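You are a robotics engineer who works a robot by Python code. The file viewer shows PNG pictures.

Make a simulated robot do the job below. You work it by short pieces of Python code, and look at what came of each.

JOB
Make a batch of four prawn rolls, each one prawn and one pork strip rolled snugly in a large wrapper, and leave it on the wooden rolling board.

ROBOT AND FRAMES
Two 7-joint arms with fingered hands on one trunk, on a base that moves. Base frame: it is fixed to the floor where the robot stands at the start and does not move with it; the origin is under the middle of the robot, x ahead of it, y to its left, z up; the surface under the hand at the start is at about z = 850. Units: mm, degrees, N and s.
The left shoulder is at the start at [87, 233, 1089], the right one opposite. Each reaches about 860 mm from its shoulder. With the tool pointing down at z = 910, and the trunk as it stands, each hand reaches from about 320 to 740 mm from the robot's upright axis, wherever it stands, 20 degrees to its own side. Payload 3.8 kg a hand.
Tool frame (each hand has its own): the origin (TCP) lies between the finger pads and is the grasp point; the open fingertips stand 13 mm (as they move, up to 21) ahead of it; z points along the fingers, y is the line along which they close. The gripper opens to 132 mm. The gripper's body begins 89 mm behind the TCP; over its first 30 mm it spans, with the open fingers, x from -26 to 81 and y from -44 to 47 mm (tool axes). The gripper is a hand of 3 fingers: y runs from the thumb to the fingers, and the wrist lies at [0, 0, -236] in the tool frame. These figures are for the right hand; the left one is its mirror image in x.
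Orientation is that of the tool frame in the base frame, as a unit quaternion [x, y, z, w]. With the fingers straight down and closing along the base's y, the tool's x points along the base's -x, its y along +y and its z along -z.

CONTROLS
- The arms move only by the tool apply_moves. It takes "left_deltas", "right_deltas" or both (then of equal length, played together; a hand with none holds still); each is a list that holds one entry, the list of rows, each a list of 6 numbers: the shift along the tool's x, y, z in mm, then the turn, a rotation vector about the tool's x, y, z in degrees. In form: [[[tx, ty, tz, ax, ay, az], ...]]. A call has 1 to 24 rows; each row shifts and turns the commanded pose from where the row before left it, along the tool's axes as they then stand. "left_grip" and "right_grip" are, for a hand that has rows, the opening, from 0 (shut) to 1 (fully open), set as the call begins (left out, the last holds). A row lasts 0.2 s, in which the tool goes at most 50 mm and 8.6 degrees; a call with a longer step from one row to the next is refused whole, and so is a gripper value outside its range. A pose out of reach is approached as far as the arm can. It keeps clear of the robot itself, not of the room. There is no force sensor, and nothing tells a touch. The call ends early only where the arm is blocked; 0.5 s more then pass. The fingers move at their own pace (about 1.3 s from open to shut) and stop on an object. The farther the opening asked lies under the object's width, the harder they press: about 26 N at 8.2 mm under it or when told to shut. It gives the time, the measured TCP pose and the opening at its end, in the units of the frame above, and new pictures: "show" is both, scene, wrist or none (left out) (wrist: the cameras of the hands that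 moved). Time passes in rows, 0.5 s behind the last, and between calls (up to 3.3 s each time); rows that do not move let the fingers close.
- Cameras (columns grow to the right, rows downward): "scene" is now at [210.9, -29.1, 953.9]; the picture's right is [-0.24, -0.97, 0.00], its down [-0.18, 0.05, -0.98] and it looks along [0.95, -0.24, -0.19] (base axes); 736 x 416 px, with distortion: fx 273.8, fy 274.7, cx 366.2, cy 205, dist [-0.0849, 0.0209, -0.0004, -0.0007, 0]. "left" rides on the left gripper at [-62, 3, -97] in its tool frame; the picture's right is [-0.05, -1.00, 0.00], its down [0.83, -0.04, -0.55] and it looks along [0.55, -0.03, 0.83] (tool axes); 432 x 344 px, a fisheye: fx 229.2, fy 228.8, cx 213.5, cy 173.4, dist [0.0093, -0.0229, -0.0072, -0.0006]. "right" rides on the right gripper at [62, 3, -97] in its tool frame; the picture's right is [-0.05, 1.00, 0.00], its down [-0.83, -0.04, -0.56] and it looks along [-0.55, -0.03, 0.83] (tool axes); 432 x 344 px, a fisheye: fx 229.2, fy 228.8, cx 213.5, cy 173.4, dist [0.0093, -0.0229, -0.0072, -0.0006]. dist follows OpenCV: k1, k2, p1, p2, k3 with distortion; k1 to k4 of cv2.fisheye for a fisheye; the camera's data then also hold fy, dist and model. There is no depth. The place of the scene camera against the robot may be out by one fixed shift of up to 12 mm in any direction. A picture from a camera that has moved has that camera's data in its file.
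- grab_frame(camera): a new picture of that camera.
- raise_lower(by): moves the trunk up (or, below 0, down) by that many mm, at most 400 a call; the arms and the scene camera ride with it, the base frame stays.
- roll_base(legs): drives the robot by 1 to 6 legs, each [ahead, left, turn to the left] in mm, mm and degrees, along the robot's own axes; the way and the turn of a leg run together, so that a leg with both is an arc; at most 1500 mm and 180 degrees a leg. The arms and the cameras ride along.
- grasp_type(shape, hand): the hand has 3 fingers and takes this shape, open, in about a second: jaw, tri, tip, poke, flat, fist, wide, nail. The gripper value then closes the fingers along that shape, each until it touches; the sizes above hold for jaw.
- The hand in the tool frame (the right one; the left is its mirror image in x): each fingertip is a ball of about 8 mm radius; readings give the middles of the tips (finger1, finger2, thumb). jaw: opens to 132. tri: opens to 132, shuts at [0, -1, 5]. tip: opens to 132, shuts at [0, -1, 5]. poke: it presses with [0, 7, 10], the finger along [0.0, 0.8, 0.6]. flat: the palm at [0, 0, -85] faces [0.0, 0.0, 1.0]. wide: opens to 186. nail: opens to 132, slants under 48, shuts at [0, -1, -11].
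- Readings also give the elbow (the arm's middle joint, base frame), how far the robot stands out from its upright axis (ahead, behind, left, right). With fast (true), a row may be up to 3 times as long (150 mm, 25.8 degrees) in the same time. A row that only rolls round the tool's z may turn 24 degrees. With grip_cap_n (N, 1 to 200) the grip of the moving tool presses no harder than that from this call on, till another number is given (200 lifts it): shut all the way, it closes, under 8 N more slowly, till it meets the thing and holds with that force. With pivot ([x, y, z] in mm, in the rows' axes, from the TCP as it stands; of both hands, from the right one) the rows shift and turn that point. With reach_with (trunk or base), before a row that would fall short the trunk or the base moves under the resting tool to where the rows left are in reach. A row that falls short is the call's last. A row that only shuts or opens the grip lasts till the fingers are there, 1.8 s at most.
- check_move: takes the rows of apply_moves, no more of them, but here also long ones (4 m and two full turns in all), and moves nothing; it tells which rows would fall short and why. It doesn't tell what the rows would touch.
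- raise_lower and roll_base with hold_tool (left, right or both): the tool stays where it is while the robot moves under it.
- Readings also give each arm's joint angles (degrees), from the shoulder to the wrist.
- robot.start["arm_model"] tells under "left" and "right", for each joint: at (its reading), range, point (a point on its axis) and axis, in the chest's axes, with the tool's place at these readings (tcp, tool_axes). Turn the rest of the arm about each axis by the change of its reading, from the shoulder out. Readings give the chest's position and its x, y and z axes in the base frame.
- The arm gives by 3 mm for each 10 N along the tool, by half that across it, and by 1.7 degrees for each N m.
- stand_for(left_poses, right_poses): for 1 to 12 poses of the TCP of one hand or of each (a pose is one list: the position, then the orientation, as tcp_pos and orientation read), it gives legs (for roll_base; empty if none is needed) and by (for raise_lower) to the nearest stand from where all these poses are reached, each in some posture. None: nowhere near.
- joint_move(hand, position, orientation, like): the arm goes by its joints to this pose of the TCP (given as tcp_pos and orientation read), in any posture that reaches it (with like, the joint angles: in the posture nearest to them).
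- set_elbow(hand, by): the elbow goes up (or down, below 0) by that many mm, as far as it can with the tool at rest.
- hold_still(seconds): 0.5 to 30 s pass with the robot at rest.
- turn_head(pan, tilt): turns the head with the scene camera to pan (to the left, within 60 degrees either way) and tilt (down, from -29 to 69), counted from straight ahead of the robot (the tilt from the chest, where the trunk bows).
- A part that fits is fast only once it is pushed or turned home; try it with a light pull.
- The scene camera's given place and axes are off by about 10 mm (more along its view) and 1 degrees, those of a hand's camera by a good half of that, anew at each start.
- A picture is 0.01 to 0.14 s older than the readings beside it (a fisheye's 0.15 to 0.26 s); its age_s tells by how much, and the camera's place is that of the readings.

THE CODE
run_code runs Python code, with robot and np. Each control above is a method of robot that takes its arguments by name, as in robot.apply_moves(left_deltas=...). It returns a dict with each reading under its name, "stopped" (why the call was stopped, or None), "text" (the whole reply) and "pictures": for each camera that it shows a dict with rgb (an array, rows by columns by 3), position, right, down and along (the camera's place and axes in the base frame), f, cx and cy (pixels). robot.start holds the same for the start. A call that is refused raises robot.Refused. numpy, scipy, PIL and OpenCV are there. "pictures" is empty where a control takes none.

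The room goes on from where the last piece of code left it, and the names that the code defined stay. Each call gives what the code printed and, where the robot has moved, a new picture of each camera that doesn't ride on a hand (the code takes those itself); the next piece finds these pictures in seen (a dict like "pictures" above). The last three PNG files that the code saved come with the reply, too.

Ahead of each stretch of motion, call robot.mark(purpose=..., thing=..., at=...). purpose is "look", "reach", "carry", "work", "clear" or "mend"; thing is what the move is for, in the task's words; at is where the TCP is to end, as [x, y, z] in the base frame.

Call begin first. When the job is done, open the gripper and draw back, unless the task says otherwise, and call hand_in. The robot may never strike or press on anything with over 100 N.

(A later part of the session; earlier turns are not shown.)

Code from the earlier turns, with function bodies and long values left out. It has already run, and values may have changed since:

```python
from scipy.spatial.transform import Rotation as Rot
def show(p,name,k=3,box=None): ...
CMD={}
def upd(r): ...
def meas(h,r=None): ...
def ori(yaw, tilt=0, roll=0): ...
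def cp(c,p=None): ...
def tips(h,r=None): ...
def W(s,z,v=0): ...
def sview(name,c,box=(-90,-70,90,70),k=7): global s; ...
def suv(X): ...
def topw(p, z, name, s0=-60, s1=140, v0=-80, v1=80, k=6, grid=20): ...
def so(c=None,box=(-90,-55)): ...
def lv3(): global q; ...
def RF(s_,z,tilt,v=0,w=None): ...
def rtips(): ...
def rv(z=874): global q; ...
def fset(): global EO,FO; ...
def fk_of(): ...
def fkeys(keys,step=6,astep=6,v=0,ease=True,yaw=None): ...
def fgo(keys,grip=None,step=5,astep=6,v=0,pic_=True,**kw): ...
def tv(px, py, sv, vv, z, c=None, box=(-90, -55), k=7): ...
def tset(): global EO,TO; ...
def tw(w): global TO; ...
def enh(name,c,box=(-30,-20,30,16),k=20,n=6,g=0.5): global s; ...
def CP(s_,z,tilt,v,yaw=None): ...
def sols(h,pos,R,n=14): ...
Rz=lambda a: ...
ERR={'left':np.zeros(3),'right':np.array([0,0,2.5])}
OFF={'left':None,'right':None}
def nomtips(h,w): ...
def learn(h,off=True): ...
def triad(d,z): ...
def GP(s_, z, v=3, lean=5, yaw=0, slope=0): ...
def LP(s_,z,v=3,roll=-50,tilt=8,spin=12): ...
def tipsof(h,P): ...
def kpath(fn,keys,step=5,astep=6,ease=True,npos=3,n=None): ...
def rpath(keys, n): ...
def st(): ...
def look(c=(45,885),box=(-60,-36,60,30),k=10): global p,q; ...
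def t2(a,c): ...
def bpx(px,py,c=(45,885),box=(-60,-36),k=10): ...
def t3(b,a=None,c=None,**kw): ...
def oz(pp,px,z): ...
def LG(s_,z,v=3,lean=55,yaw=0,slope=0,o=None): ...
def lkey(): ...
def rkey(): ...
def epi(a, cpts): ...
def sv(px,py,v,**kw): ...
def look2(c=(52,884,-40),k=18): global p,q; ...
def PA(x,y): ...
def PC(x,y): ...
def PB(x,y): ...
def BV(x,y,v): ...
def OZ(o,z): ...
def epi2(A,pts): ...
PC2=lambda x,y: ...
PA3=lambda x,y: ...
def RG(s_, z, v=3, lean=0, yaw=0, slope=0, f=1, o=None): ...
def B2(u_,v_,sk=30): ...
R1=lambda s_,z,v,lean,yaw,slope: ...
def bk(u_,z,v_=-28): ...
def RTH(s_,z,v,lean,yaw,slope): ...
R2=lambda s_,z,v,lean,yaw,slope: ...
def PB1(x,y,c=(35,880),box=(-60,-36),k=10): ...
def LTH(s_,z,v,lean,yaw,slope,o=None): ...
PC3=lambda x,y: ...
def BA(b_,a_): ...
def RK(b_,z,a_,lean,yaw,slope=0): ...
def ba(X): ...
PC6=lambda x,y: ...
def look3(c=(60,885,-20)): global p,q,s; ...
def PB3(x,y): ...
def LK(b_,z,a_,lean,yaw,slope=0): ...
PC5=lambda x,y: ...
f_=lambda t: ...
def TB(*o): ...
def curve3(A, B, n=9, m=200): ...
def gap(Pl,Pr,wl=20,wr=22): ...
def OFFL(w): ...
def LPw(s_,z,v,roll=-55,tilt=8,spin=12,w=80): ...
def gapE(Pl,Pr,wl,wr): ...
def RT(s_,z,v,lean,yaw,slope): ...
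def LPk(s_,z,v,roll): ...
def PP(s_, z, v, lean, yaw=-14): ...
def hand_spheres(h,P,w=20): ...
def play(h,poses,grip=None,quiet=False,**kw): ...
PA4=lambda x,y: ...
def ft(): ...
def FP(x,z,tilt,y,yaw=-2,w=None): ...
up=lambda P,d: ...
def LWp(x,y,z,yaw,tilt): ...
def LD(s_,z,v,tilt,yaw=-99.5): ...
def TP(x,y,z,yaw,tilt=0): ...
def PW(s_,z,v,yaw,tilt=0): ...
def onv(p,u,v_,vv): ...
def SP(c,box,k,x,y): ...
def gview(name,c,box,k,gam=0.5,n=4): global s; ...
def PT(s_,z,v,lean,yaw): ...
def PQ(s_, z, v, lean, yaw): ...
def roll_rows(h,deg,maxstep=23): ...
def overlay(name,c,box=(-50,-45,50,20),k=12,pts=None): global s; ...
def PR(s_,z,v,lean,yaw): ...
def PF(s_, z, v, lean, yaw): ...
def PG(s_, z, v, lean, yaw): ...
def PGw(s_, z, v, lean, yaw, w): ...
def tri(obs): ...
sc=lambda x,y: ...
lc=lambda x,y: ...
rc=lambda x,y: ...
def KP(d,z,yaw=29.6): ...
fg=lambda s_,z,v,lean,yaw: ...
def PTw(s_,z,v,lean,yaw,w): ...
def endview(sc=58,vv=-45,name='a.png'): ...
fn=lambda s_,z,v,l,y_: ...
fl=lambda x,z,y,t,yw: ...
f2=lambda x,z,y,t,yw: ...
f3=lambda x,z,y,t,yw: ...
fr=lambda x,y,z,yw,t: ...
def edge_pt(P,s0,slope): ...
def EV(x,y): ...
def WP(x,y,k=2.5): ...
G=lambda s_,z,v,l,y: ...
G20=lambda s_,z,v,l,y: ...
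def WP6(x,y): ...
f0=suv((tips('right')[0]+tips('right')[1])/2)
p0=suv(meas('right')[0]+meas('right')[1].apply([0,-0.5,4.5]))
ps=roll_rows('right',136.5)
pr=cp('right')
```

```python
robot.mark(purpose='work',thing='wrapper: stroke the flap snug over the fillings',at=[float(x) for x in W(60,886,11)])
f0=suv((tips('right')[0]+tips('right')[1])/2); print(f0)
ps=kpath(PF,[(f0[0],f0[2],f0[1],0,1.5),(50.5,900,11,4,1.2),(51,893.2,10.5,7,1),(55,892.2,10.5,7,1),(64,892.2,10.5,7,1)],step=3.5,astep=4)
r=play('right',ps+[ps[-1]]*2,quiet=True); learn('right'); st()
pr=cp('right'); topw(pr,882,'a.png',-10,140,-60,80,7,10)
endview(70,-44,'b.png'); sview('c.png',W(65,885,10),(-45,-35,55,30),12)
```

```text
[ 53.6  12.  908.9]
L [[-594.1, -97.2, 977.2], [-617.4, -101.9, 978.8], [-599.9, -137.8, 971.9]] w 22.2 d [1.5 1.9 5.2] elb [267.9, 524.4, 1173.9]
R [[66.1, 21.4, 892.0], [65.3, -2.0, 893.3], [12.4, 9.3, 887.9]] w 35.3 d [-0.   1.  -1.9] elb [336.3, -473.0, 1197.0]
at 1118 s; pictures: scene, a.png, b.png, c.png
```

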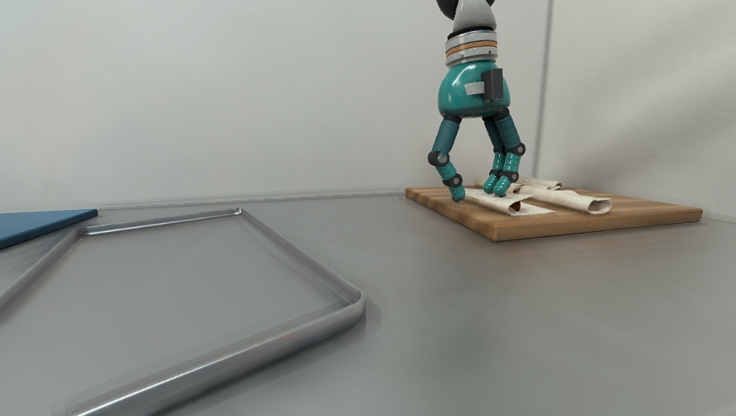

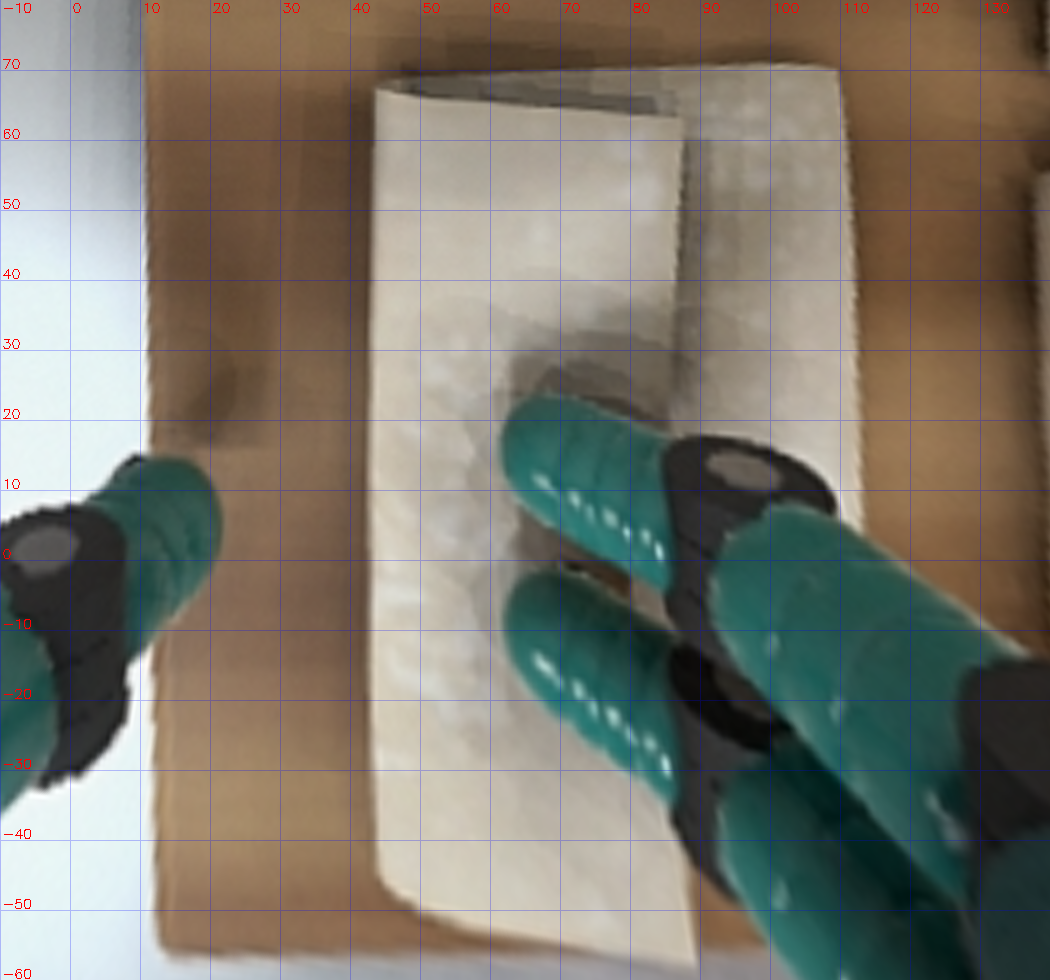

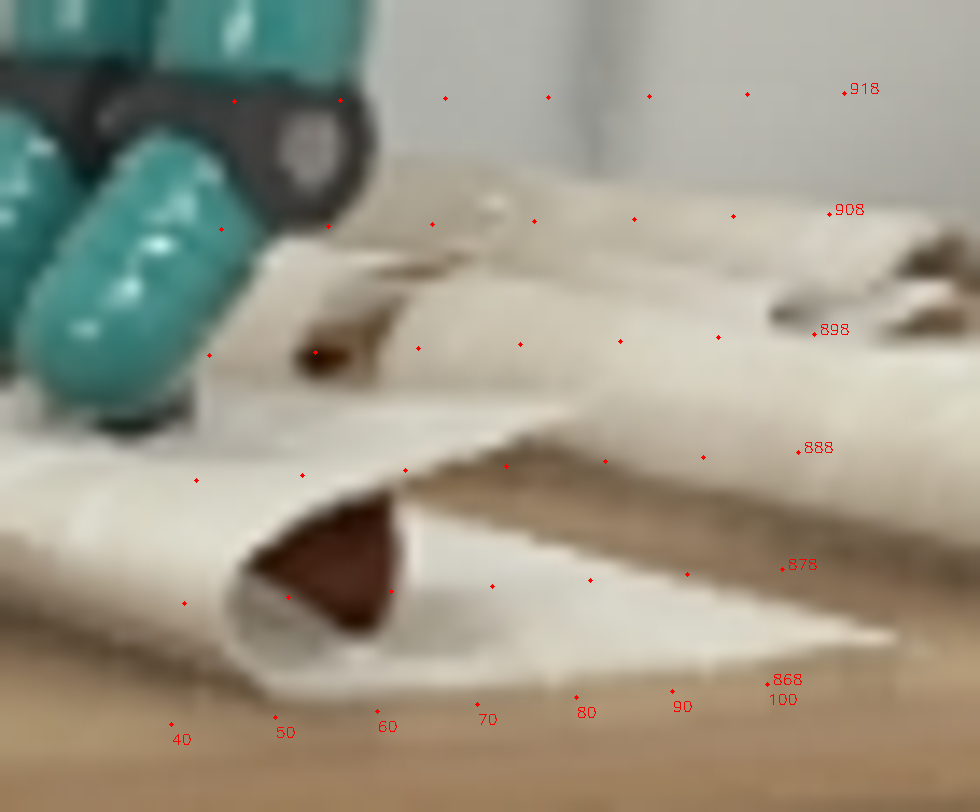

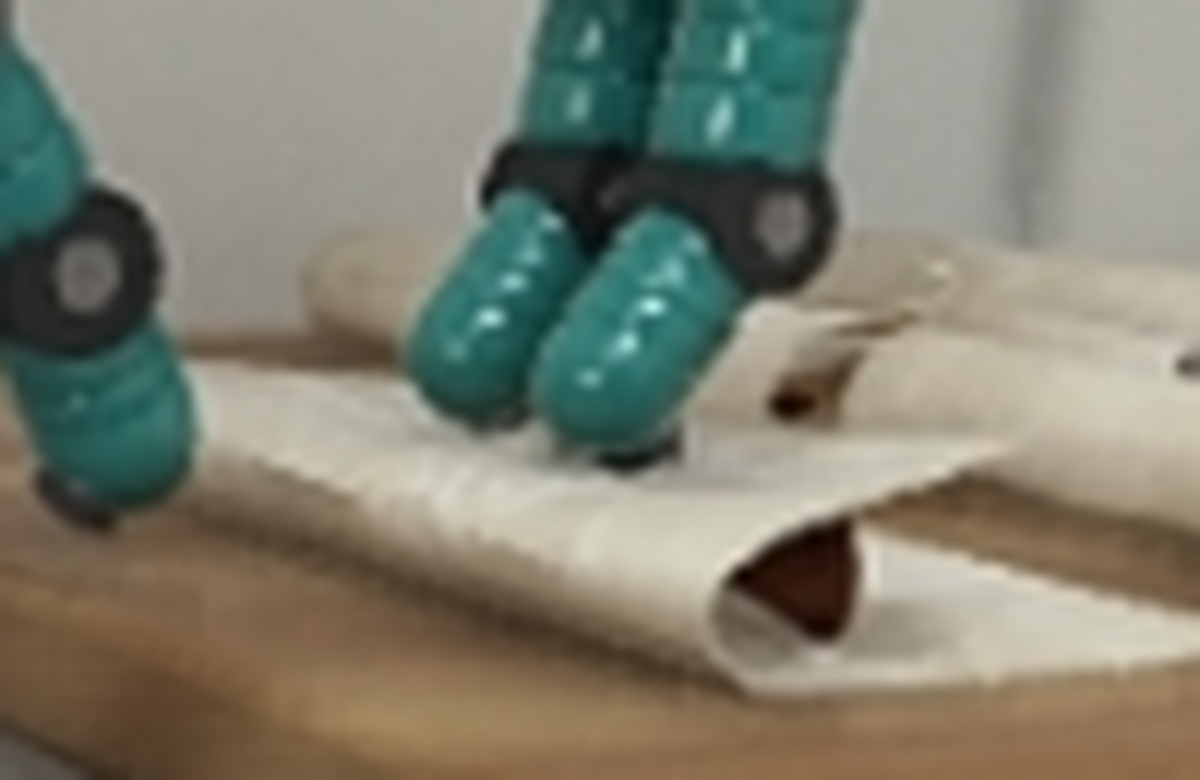

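```python
def PFw(s_,z,v,lean,yaw,w):
    R=ori(-99.5+yaw,lean); return (W(s_,z,v)+ERR['right']-R.apply([0,8.3+w/2,5.6]),R)
print(OFF['right'])
ps=[PFw(68,892.6,10,8,1,32),PFw(72.5,892.6,10,10,1,28),PFw(76.5,891.8,10,12,1,28),PFw(79.5,890.4,10,12.5,1,28),PFw(80.5,890,10,12.5,1,28),PFw(80.5,890,10,12.5,1,28)]
r=play('right',ps,grip=28/132,quiet=True,grip_cap_n=2.5); learn('right'); st()
pr=cp('right'); topw(pr,882,'a.png',-10,140,-60,80,7,10)
endview(70,-44,'b.png'); sview('c.png',W(65,885,10),(-45,-35,55,30),12)
```

```text
[[ 11.4  26.5   6.4]
 [-12.   25.6   5. ]
 [  0.  -27.4   3.9]]
L [[-594.1, -97.3, 977.2], [-617.4, -102.0, 978.8], [-599.9, -137.9, 971.9]] w 22.2 d [1.6 1.9 5.2] elb [267.9, 524.4, 1173.9]
R [[77.8, 20.7, 892.5], [78.4, -3.0, 891.7], [32.6, 8.8, 884.3]] w 29.0 d [ 0.2 -1.7 -4.1] elb [341.6, -469.3, 1197.0]
at 1120 s; pictures: scene, a.png, b.png, c.png
```

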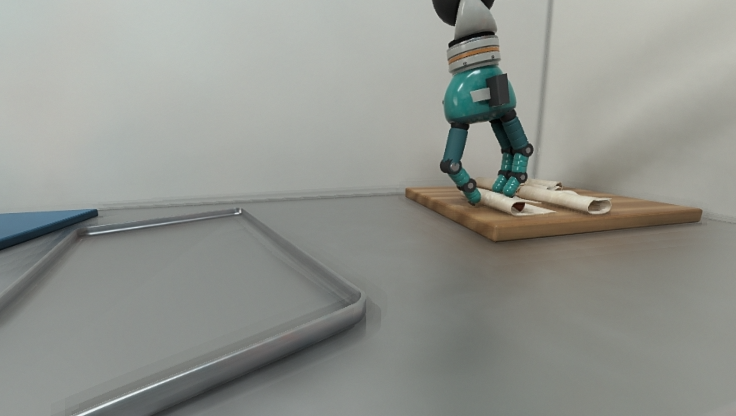

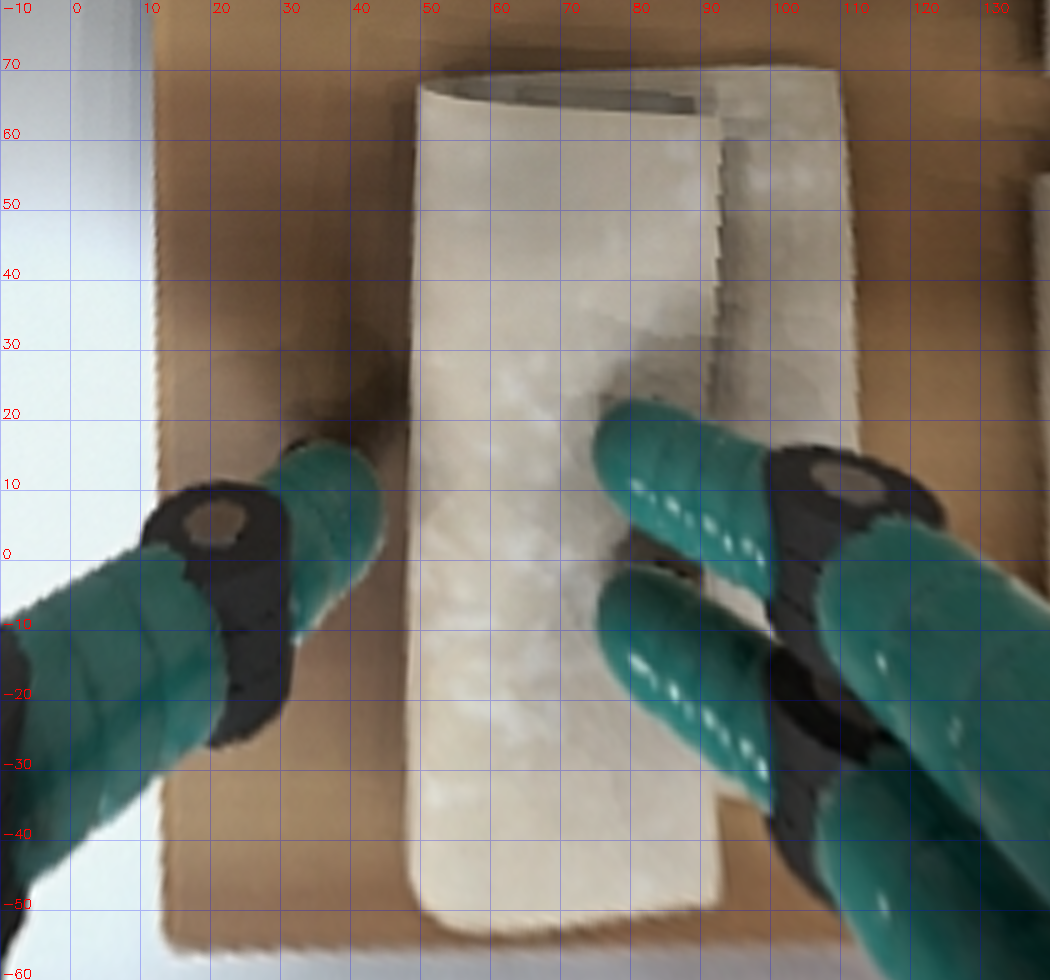

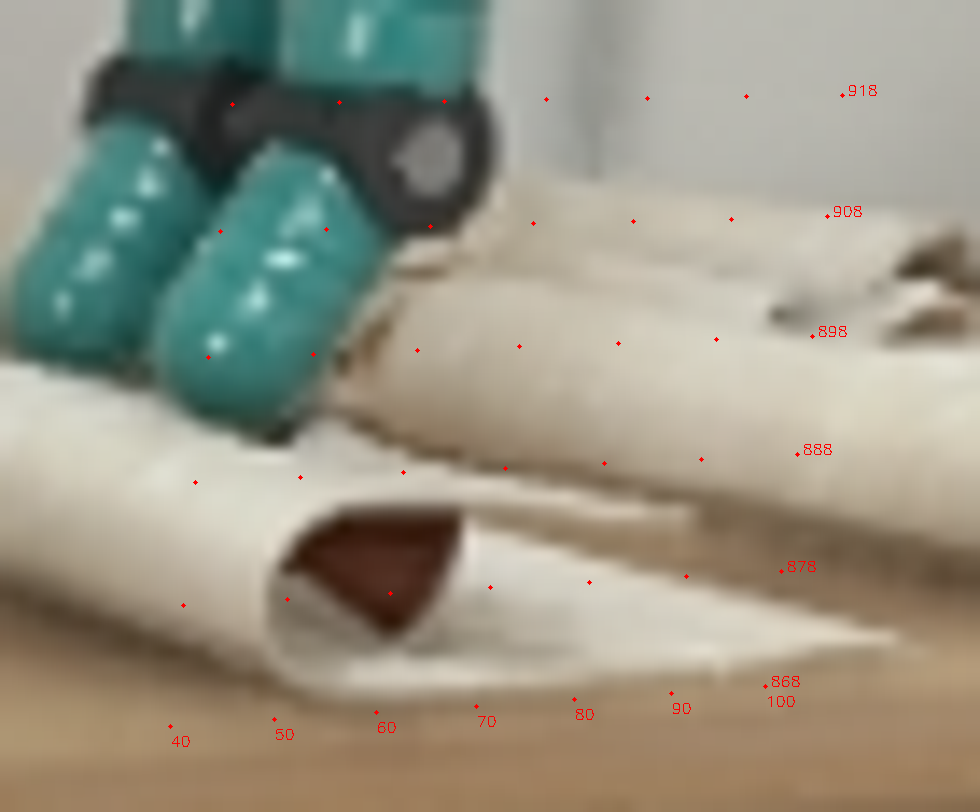

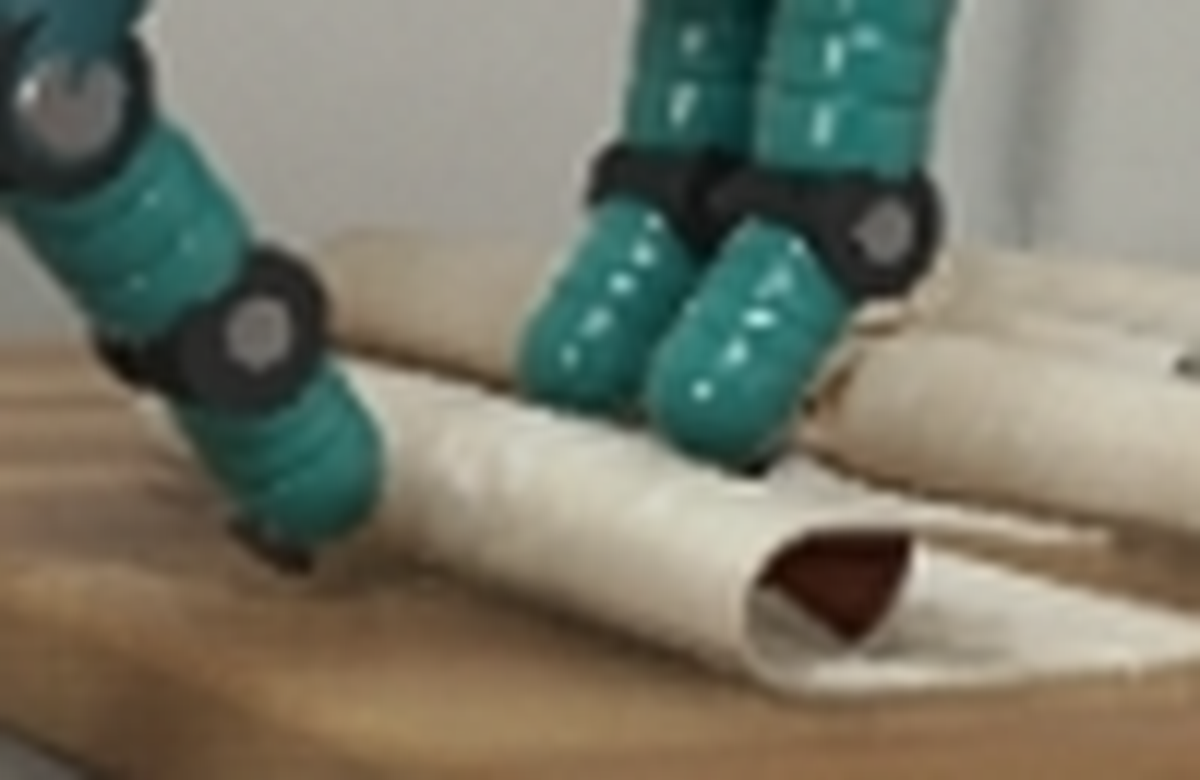

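```python
ps=[PFw(79.5,893.6,9.5,11,1,33),PFw(83.5,893.6,9.8,9,1,36),PFw(87.5,891.8,10,7,1,36),PFw(90.5,888.5,10,5,1,36),PFw(92,884.5,10,3,1,36),PFw(92.3,881.5,10,2,1,36),PFw(92.3,881.5,10,2,1,36),PFw(92.3,881.5,10,2,1,36)]
r=play('right',ps[:1],quiet=True)
r=play('right',ps[1:],grip=36/132,quiet=True); learn('right'); st()
pr=cp('right'); topw(pr,880,'a.png',-10,140,-60,80,7,10)
endview(70,-44,'b.png'); sview('c.png',W(65,885,10),(-45,-35,55,30),12)
```

```text
L [[-594.2, -97.2, 977.2], [-617.5, -101.9, 978.8], [-600.0, -137.8, 971.9]] w 22.2 d [1.5 1.8 5.2] elb [267.9, 524.4, 1173.9]
R [[93.3, 23.0, 880.9], [94.0, -2.0, 879.6], [40.6, 9.6, 879.4]] w 36.8 d [-0.2  0.  -2.5] elb [311.2, -495.7, 1185.5]
at 1122 s; pictures: scene, a.png, b.png, c.png
```

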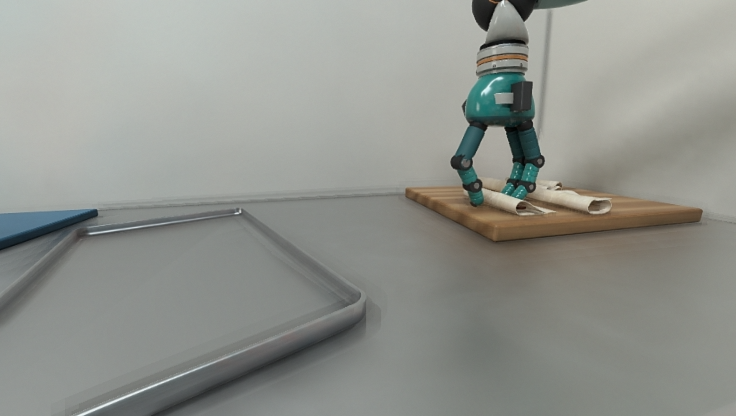

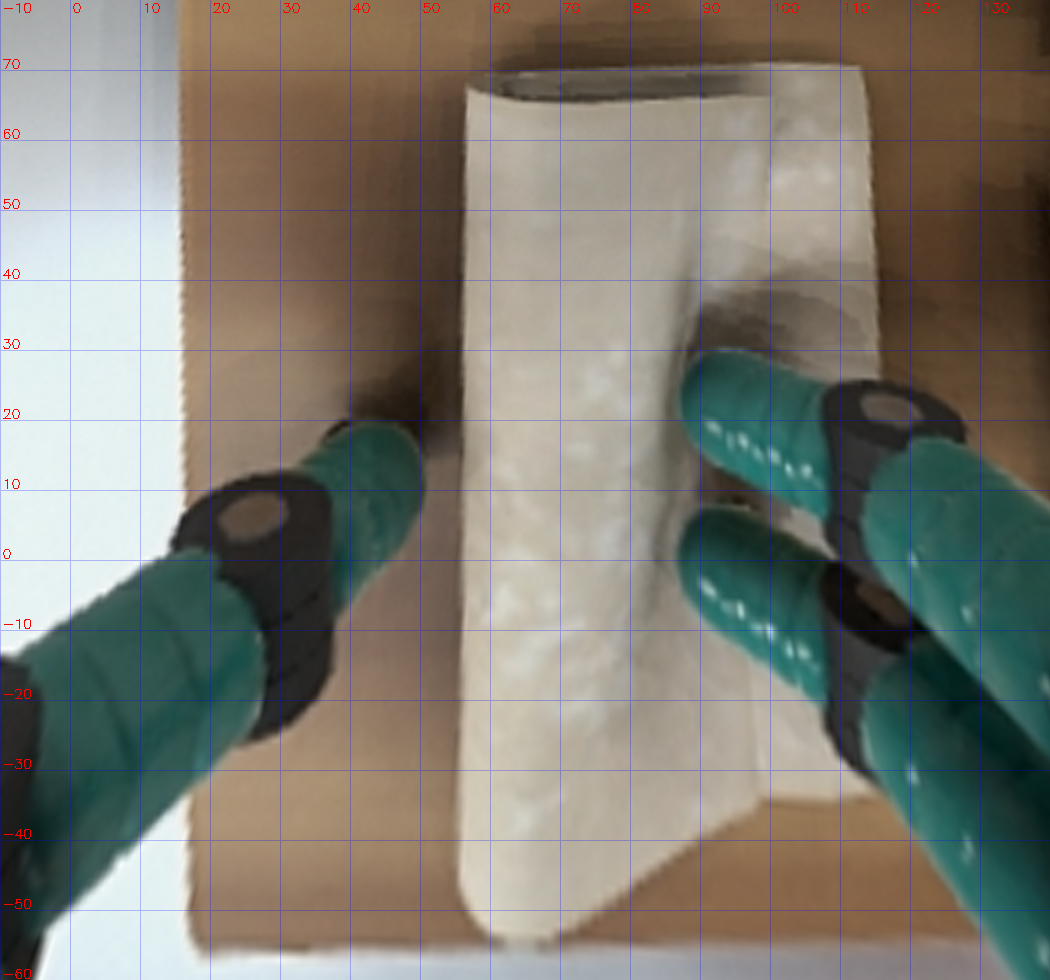

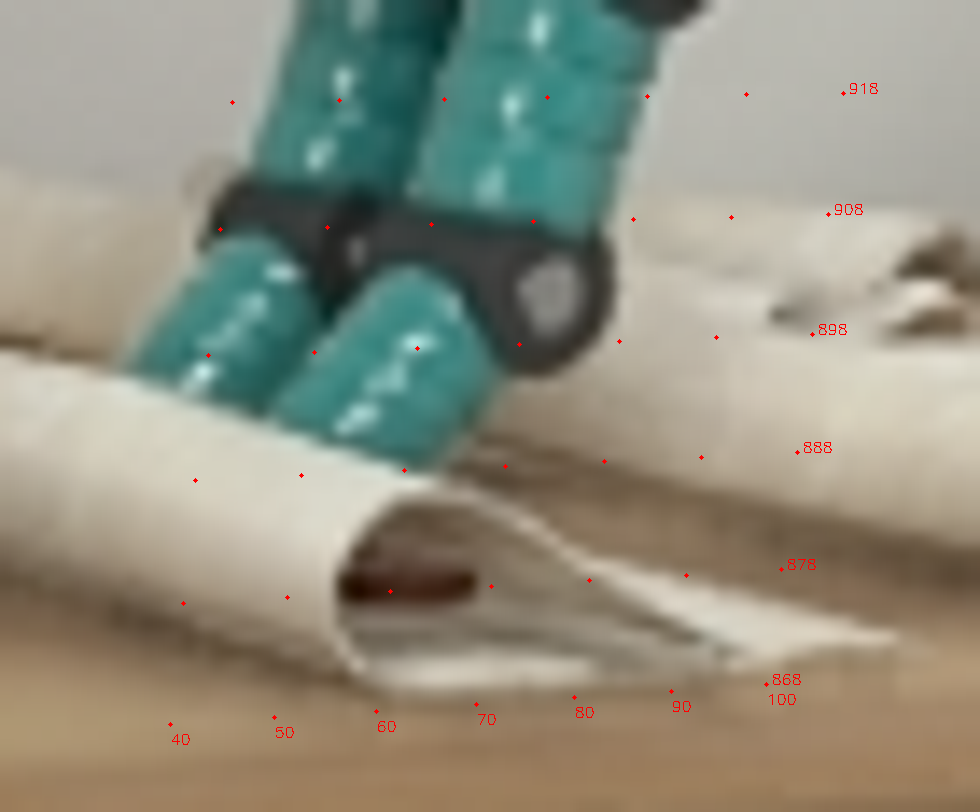

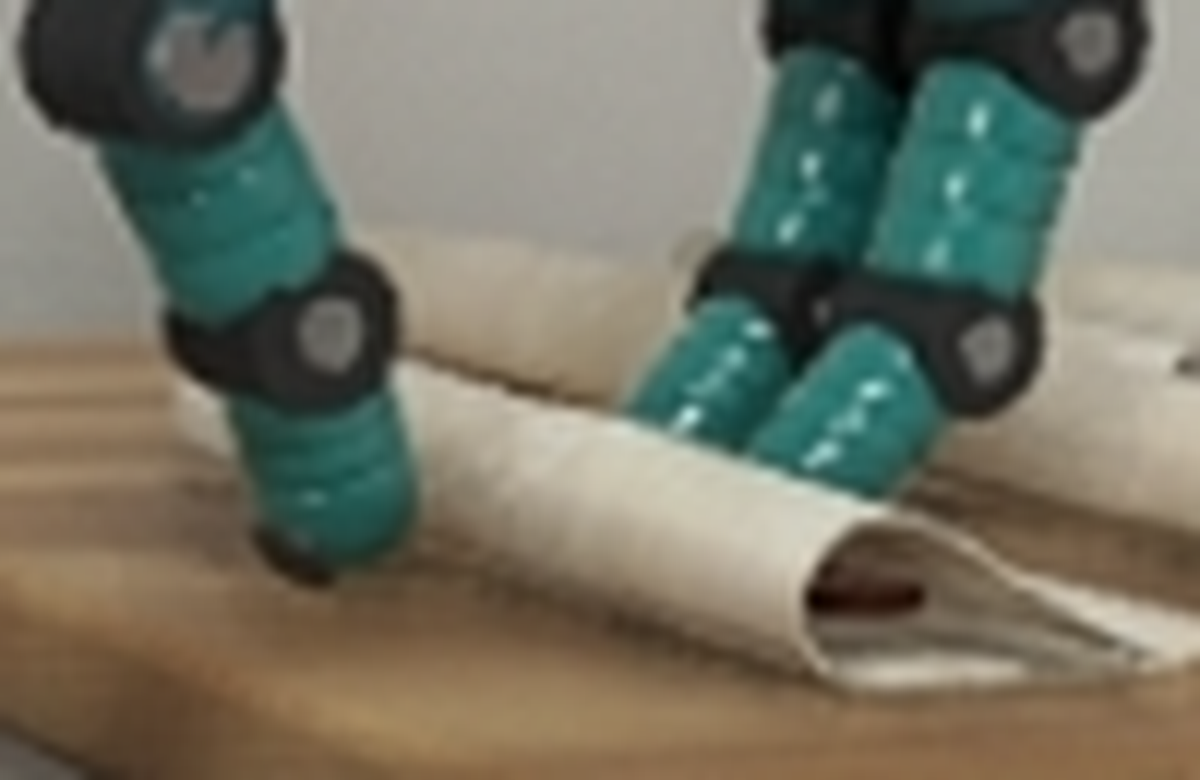

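```python
robot.mark(purpose='work',thing='half-rolled wrapper: turn it round to reach its tail',at=[float(x) for x in W(50,888,11)])
T_,R_=meas('right'); p0=suv(T_+R_.apply([0,-0.5,4.5])); print(p0)
ps=[PW(p0[0]+0.3,p0[2]+0.8,p0[1],-98.5,1.5),PW(p0[0]+0.6,p0[2]+1.3,p0[1],-98.5,1),PW(p0[0]+1,p0[2]+1.3,p0[1],-98.5,1)]+[PW(p0[0]+1,p0[2]+1.3,p0[1],-98.5,1)]*3
r=play('right',ps,grip=22/132,grip_cap_n=2.5,quiet=True); learn('right'); st()
pr=cp('right'); topw(pr,880,'a.png',-10,140,-60,80,7,10)
endview(70,-44,'b.png'); sview('c.png',W(65,885,10),(-45,-35,55,30),12)
```

```text
[ 67.1  10.2 880.1]
L [[-594.0, -97.1, 977.2], [-617.3, -101.8, 978.8], [-599.8, -137.8, 971.9]] w 22.2 d [1.5 2.  5.2] elb [267.9, 524.4, 1173.9]
R [[88.0, 22.9, 880.6], [86.8, -0.6, 881.2], [47.0, 10.6, 881.2]] w 25.6 d [-1.  -0.4 -1.8] elb [311.9, -495.9, 1181.1]
at 1123 s; pictures: scene, a.png, b.png, c.png
```

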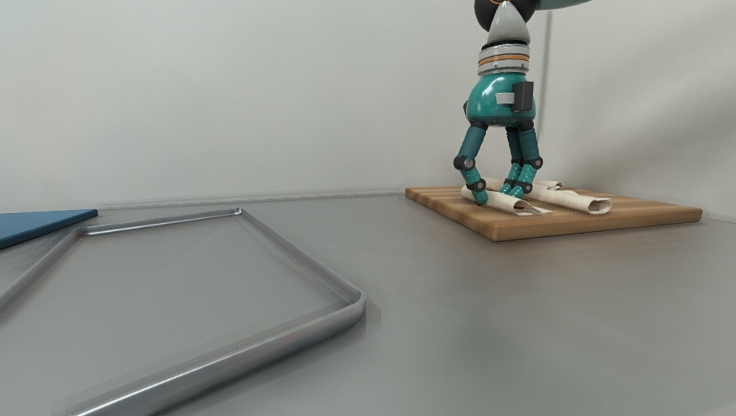

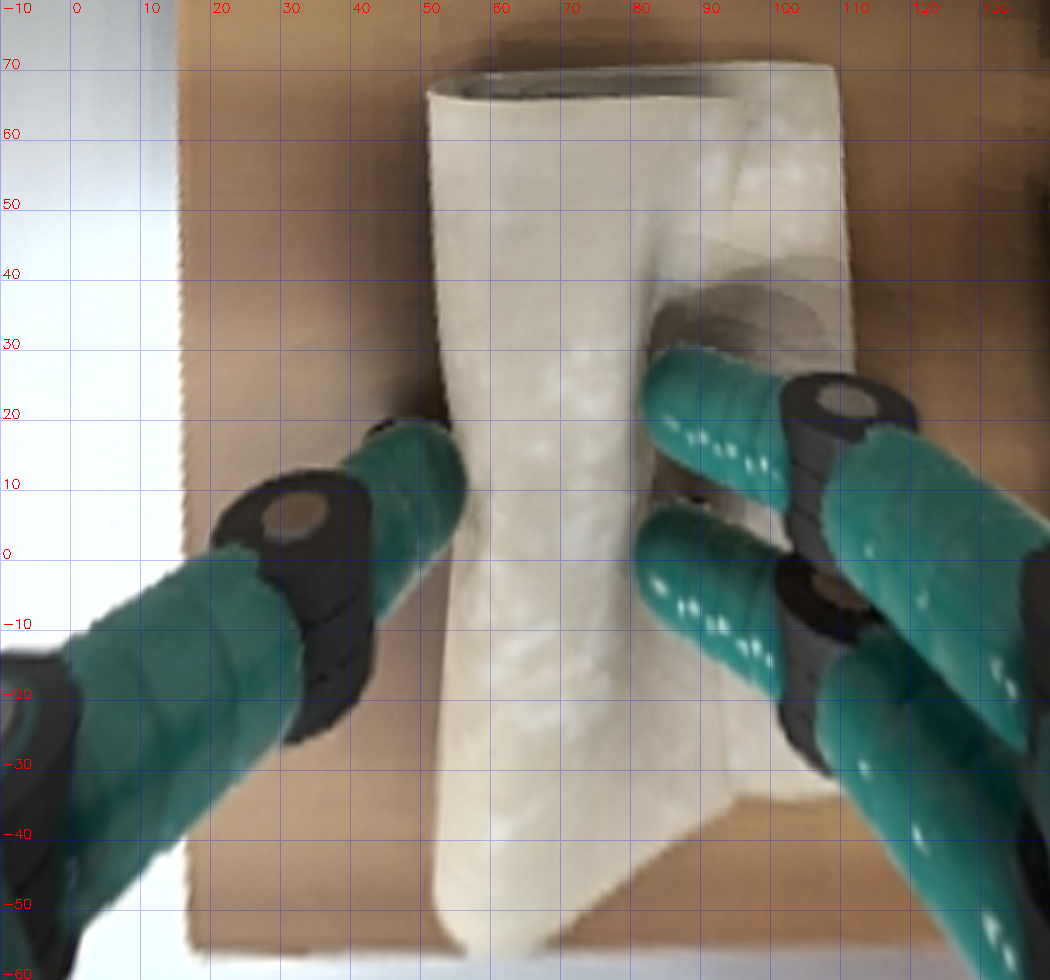

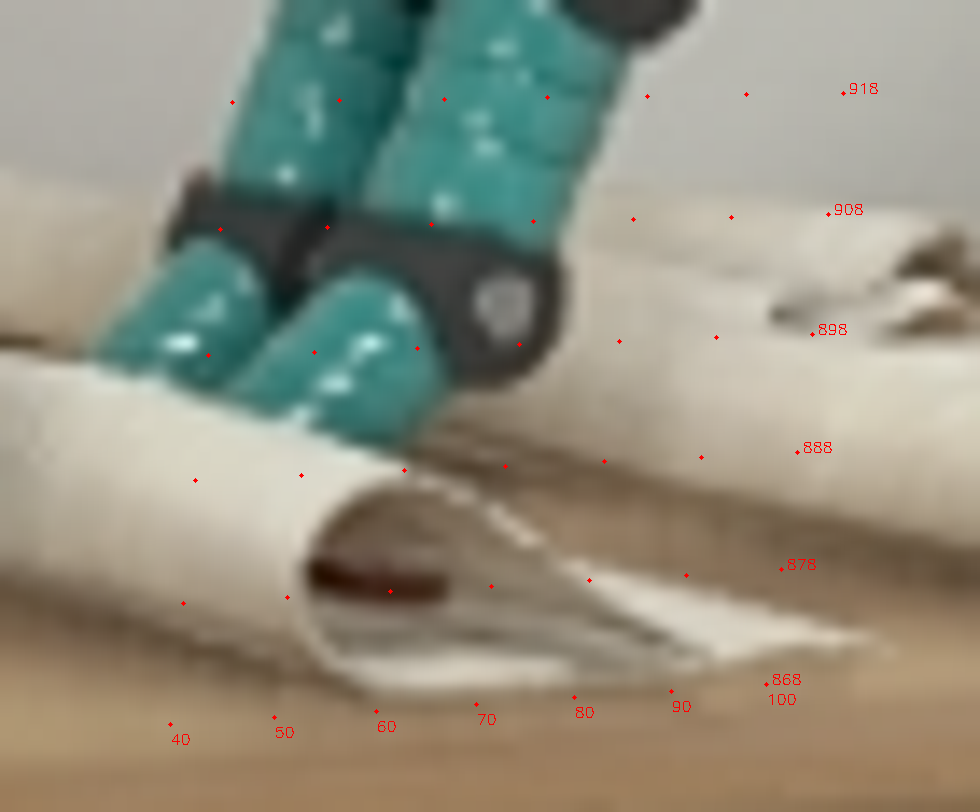

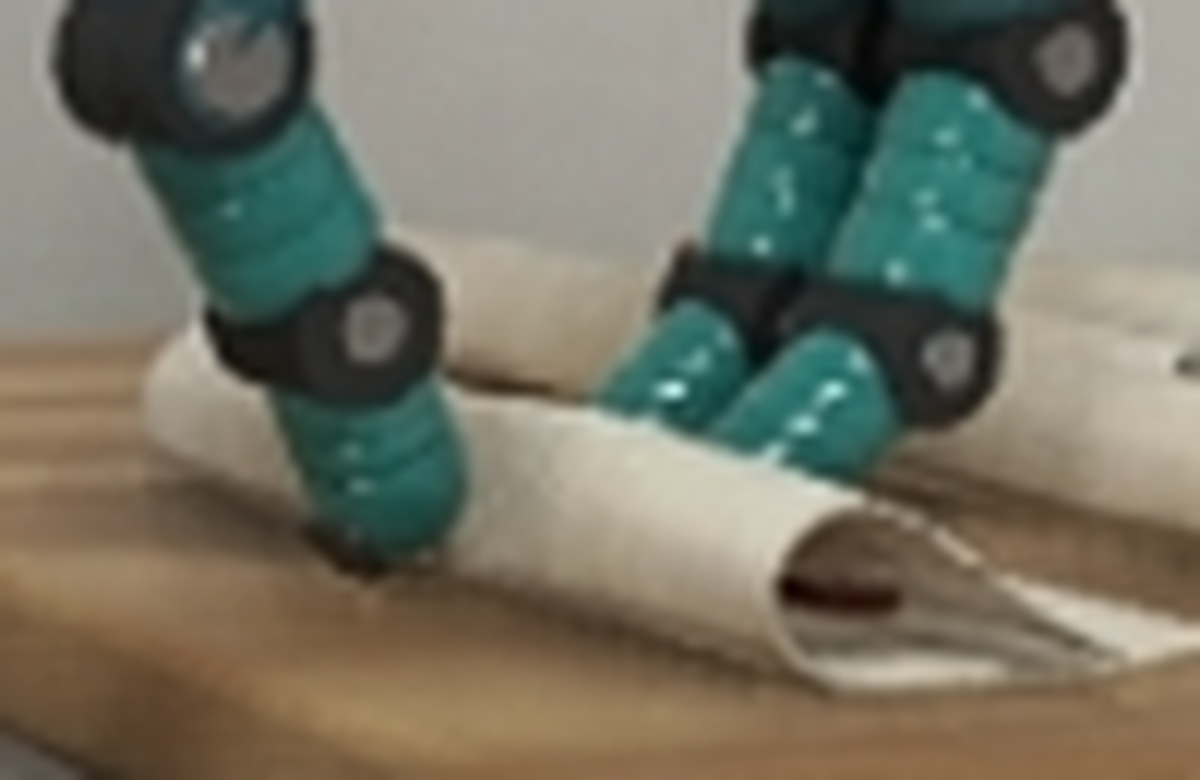

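```python
T_,R_=meas('right'); p0=suv(T_+R_.apply([0,-0.5,4.5])); print(p0)
z_=p0[2]+1.8
ps=[PW(p0[0]-0.5,p0[2]+1,p0[1],-98.5,0.8),PW(p0[0]-2.5,z_,p0[1],-96.5,0.4),PW(p0[0]-5.5,z_,p0[1]+0.5,-91,0),PW(p0[0]-8.5,z_,p0[1]+1,-83,0),PW(56.5,z_,p0[1]+1.5,-75,0)]
p1,R1=ps[-1]
for a in np.r_[11,np.arange(24,172,13.2),178]:
    ps.append((p1.copy(),R1*Rot.from_rotvec([0,0,-np.radians(a)])))
print(len(ps))
r=play('right',ps+[ps[-1]]); learn('right'); st()
pr=cp('right'); topw(pr,875,'a.png',-40,130,-70,100,6,10)
sview('c.png',W(45,880,10),(-60,-35,70,35),9)
```

```text
[ 67.5  11.  880.7]
19
t=1127.4 stopped=None
 right: [ 559.  -333.6  887.8] cmd-meas [-0.3 -0.8 -2.6] dR 0.4 w=21.3 J=[120.9, 84.7, -93.7, 104.4, 103.7, -79.7, -63.3] elb=[314.1, -501.3, 1169.0]
L [[-594.1, -97.2, 977.3], [-617.4, -101.9, 978.9], [-599.9, -137.8, 972.0]] w 22.2 d [1.5 1.9 5.1] elb [268.2, 527.0, 1178.2]
R [[44.2, -5.8, 882.7], [37.0, 15.9, 882.9], [75.7, 19.8, 883.5]] w 21.3 d [-0.3 -0.8 -2.6] elb [314.1, -501.3, 1169.0]
at 1127 s; pictures: scene, a.png, c.png
```

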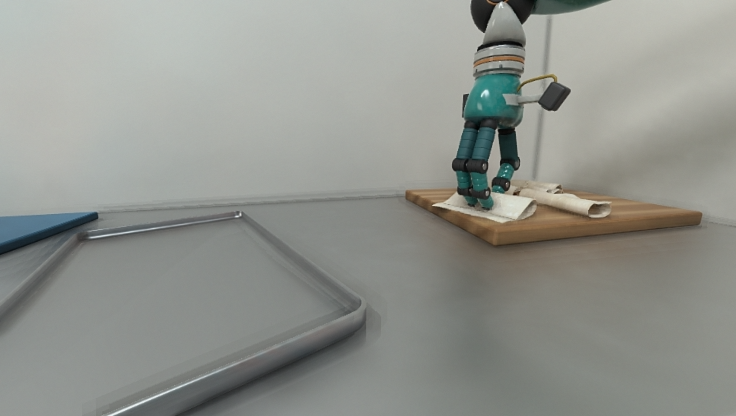

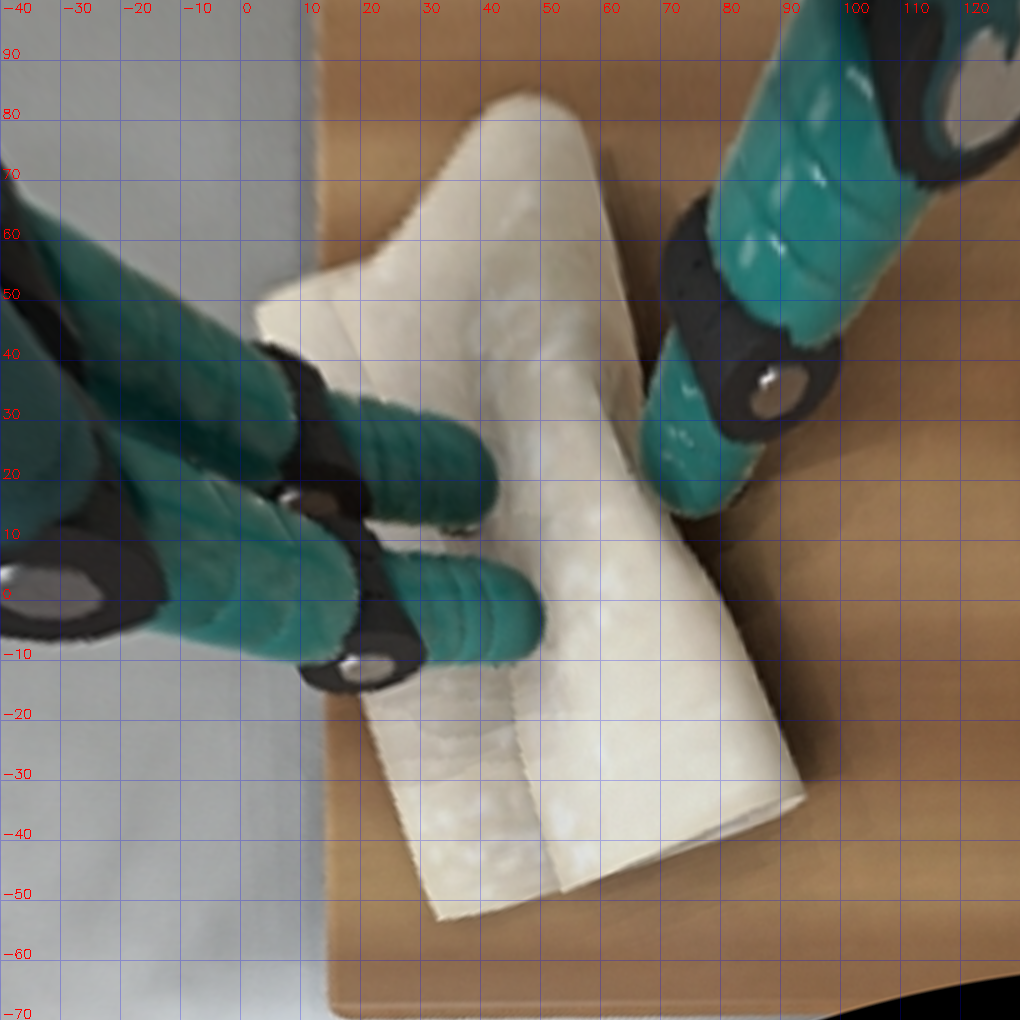

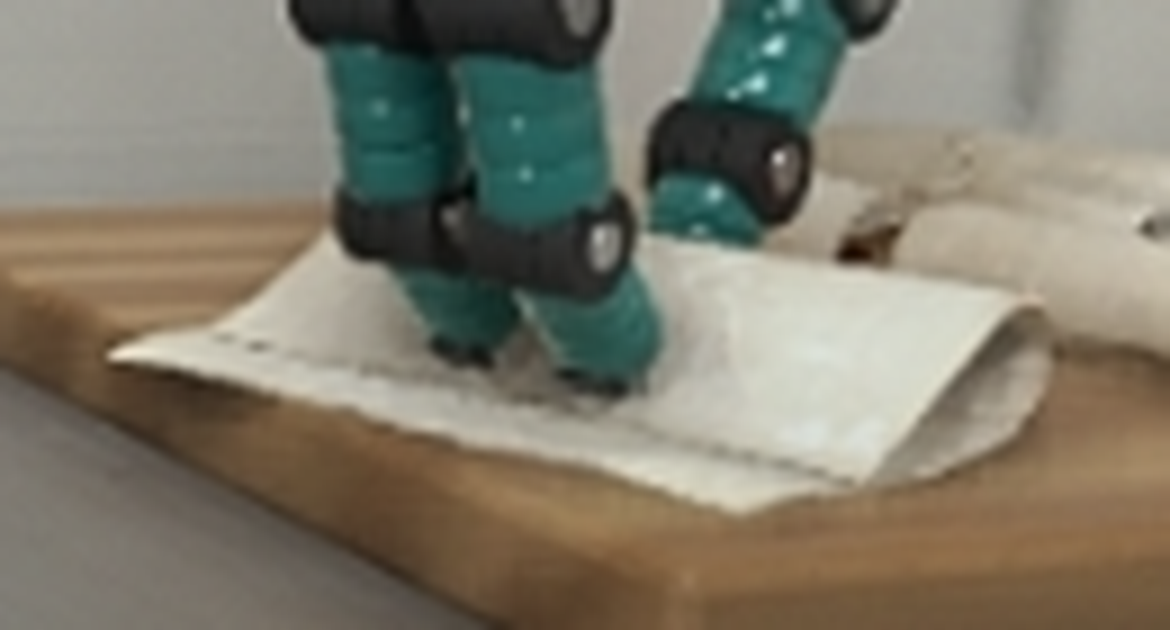

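```python
T_,R_=meas('right'); p0=suv(T_+R_.apply([0,-0.5,4.5])); y0=np.degrees(np.arctan2(*CMD['right'][1].apply([0,1,0])[[1,0]]))-80.5; print(p0,y0)
ps=kpath(PP,[(p0[0],p0[2],p0[1],0,y0),(52,p0[2]+0.8,11.5,4,12),(43,p0[2]+1.2,10.5,10,0.5)],step=4,astep=4.5)
r=play('right',ps+[ps[-1]]*2,quiet=True); learn('right'); st()
pr=cp('right'); topw(pr,869.5,'a.png',-40,110,-70,90,6,10)
sview('c.png',W(35,880,10),(-60,-35,70,35),9); endview(40,-45,'b.png')
```

```text
[ 57.1  12.1 883.3] 22.499999999999986
L [[-594.1, -97.0, 977.2], [-617.3, -101.7, 978.8], [-599.8, -137.7, 971.9]] w 22.2 d [1.4 2.  5.2] elb [268.2, 527.0, 1178.2]
R [[25.3, -1.1, 886.5], [26.8, 21.7, 886.6], [63.7, 10.7, 880.7]] w 20.9 d [-0.4  0.  -2.1] elb [295.7, -510.3, 1162.9]
at 1129 s; pictures: scene, a.png, c.png, b.png
```

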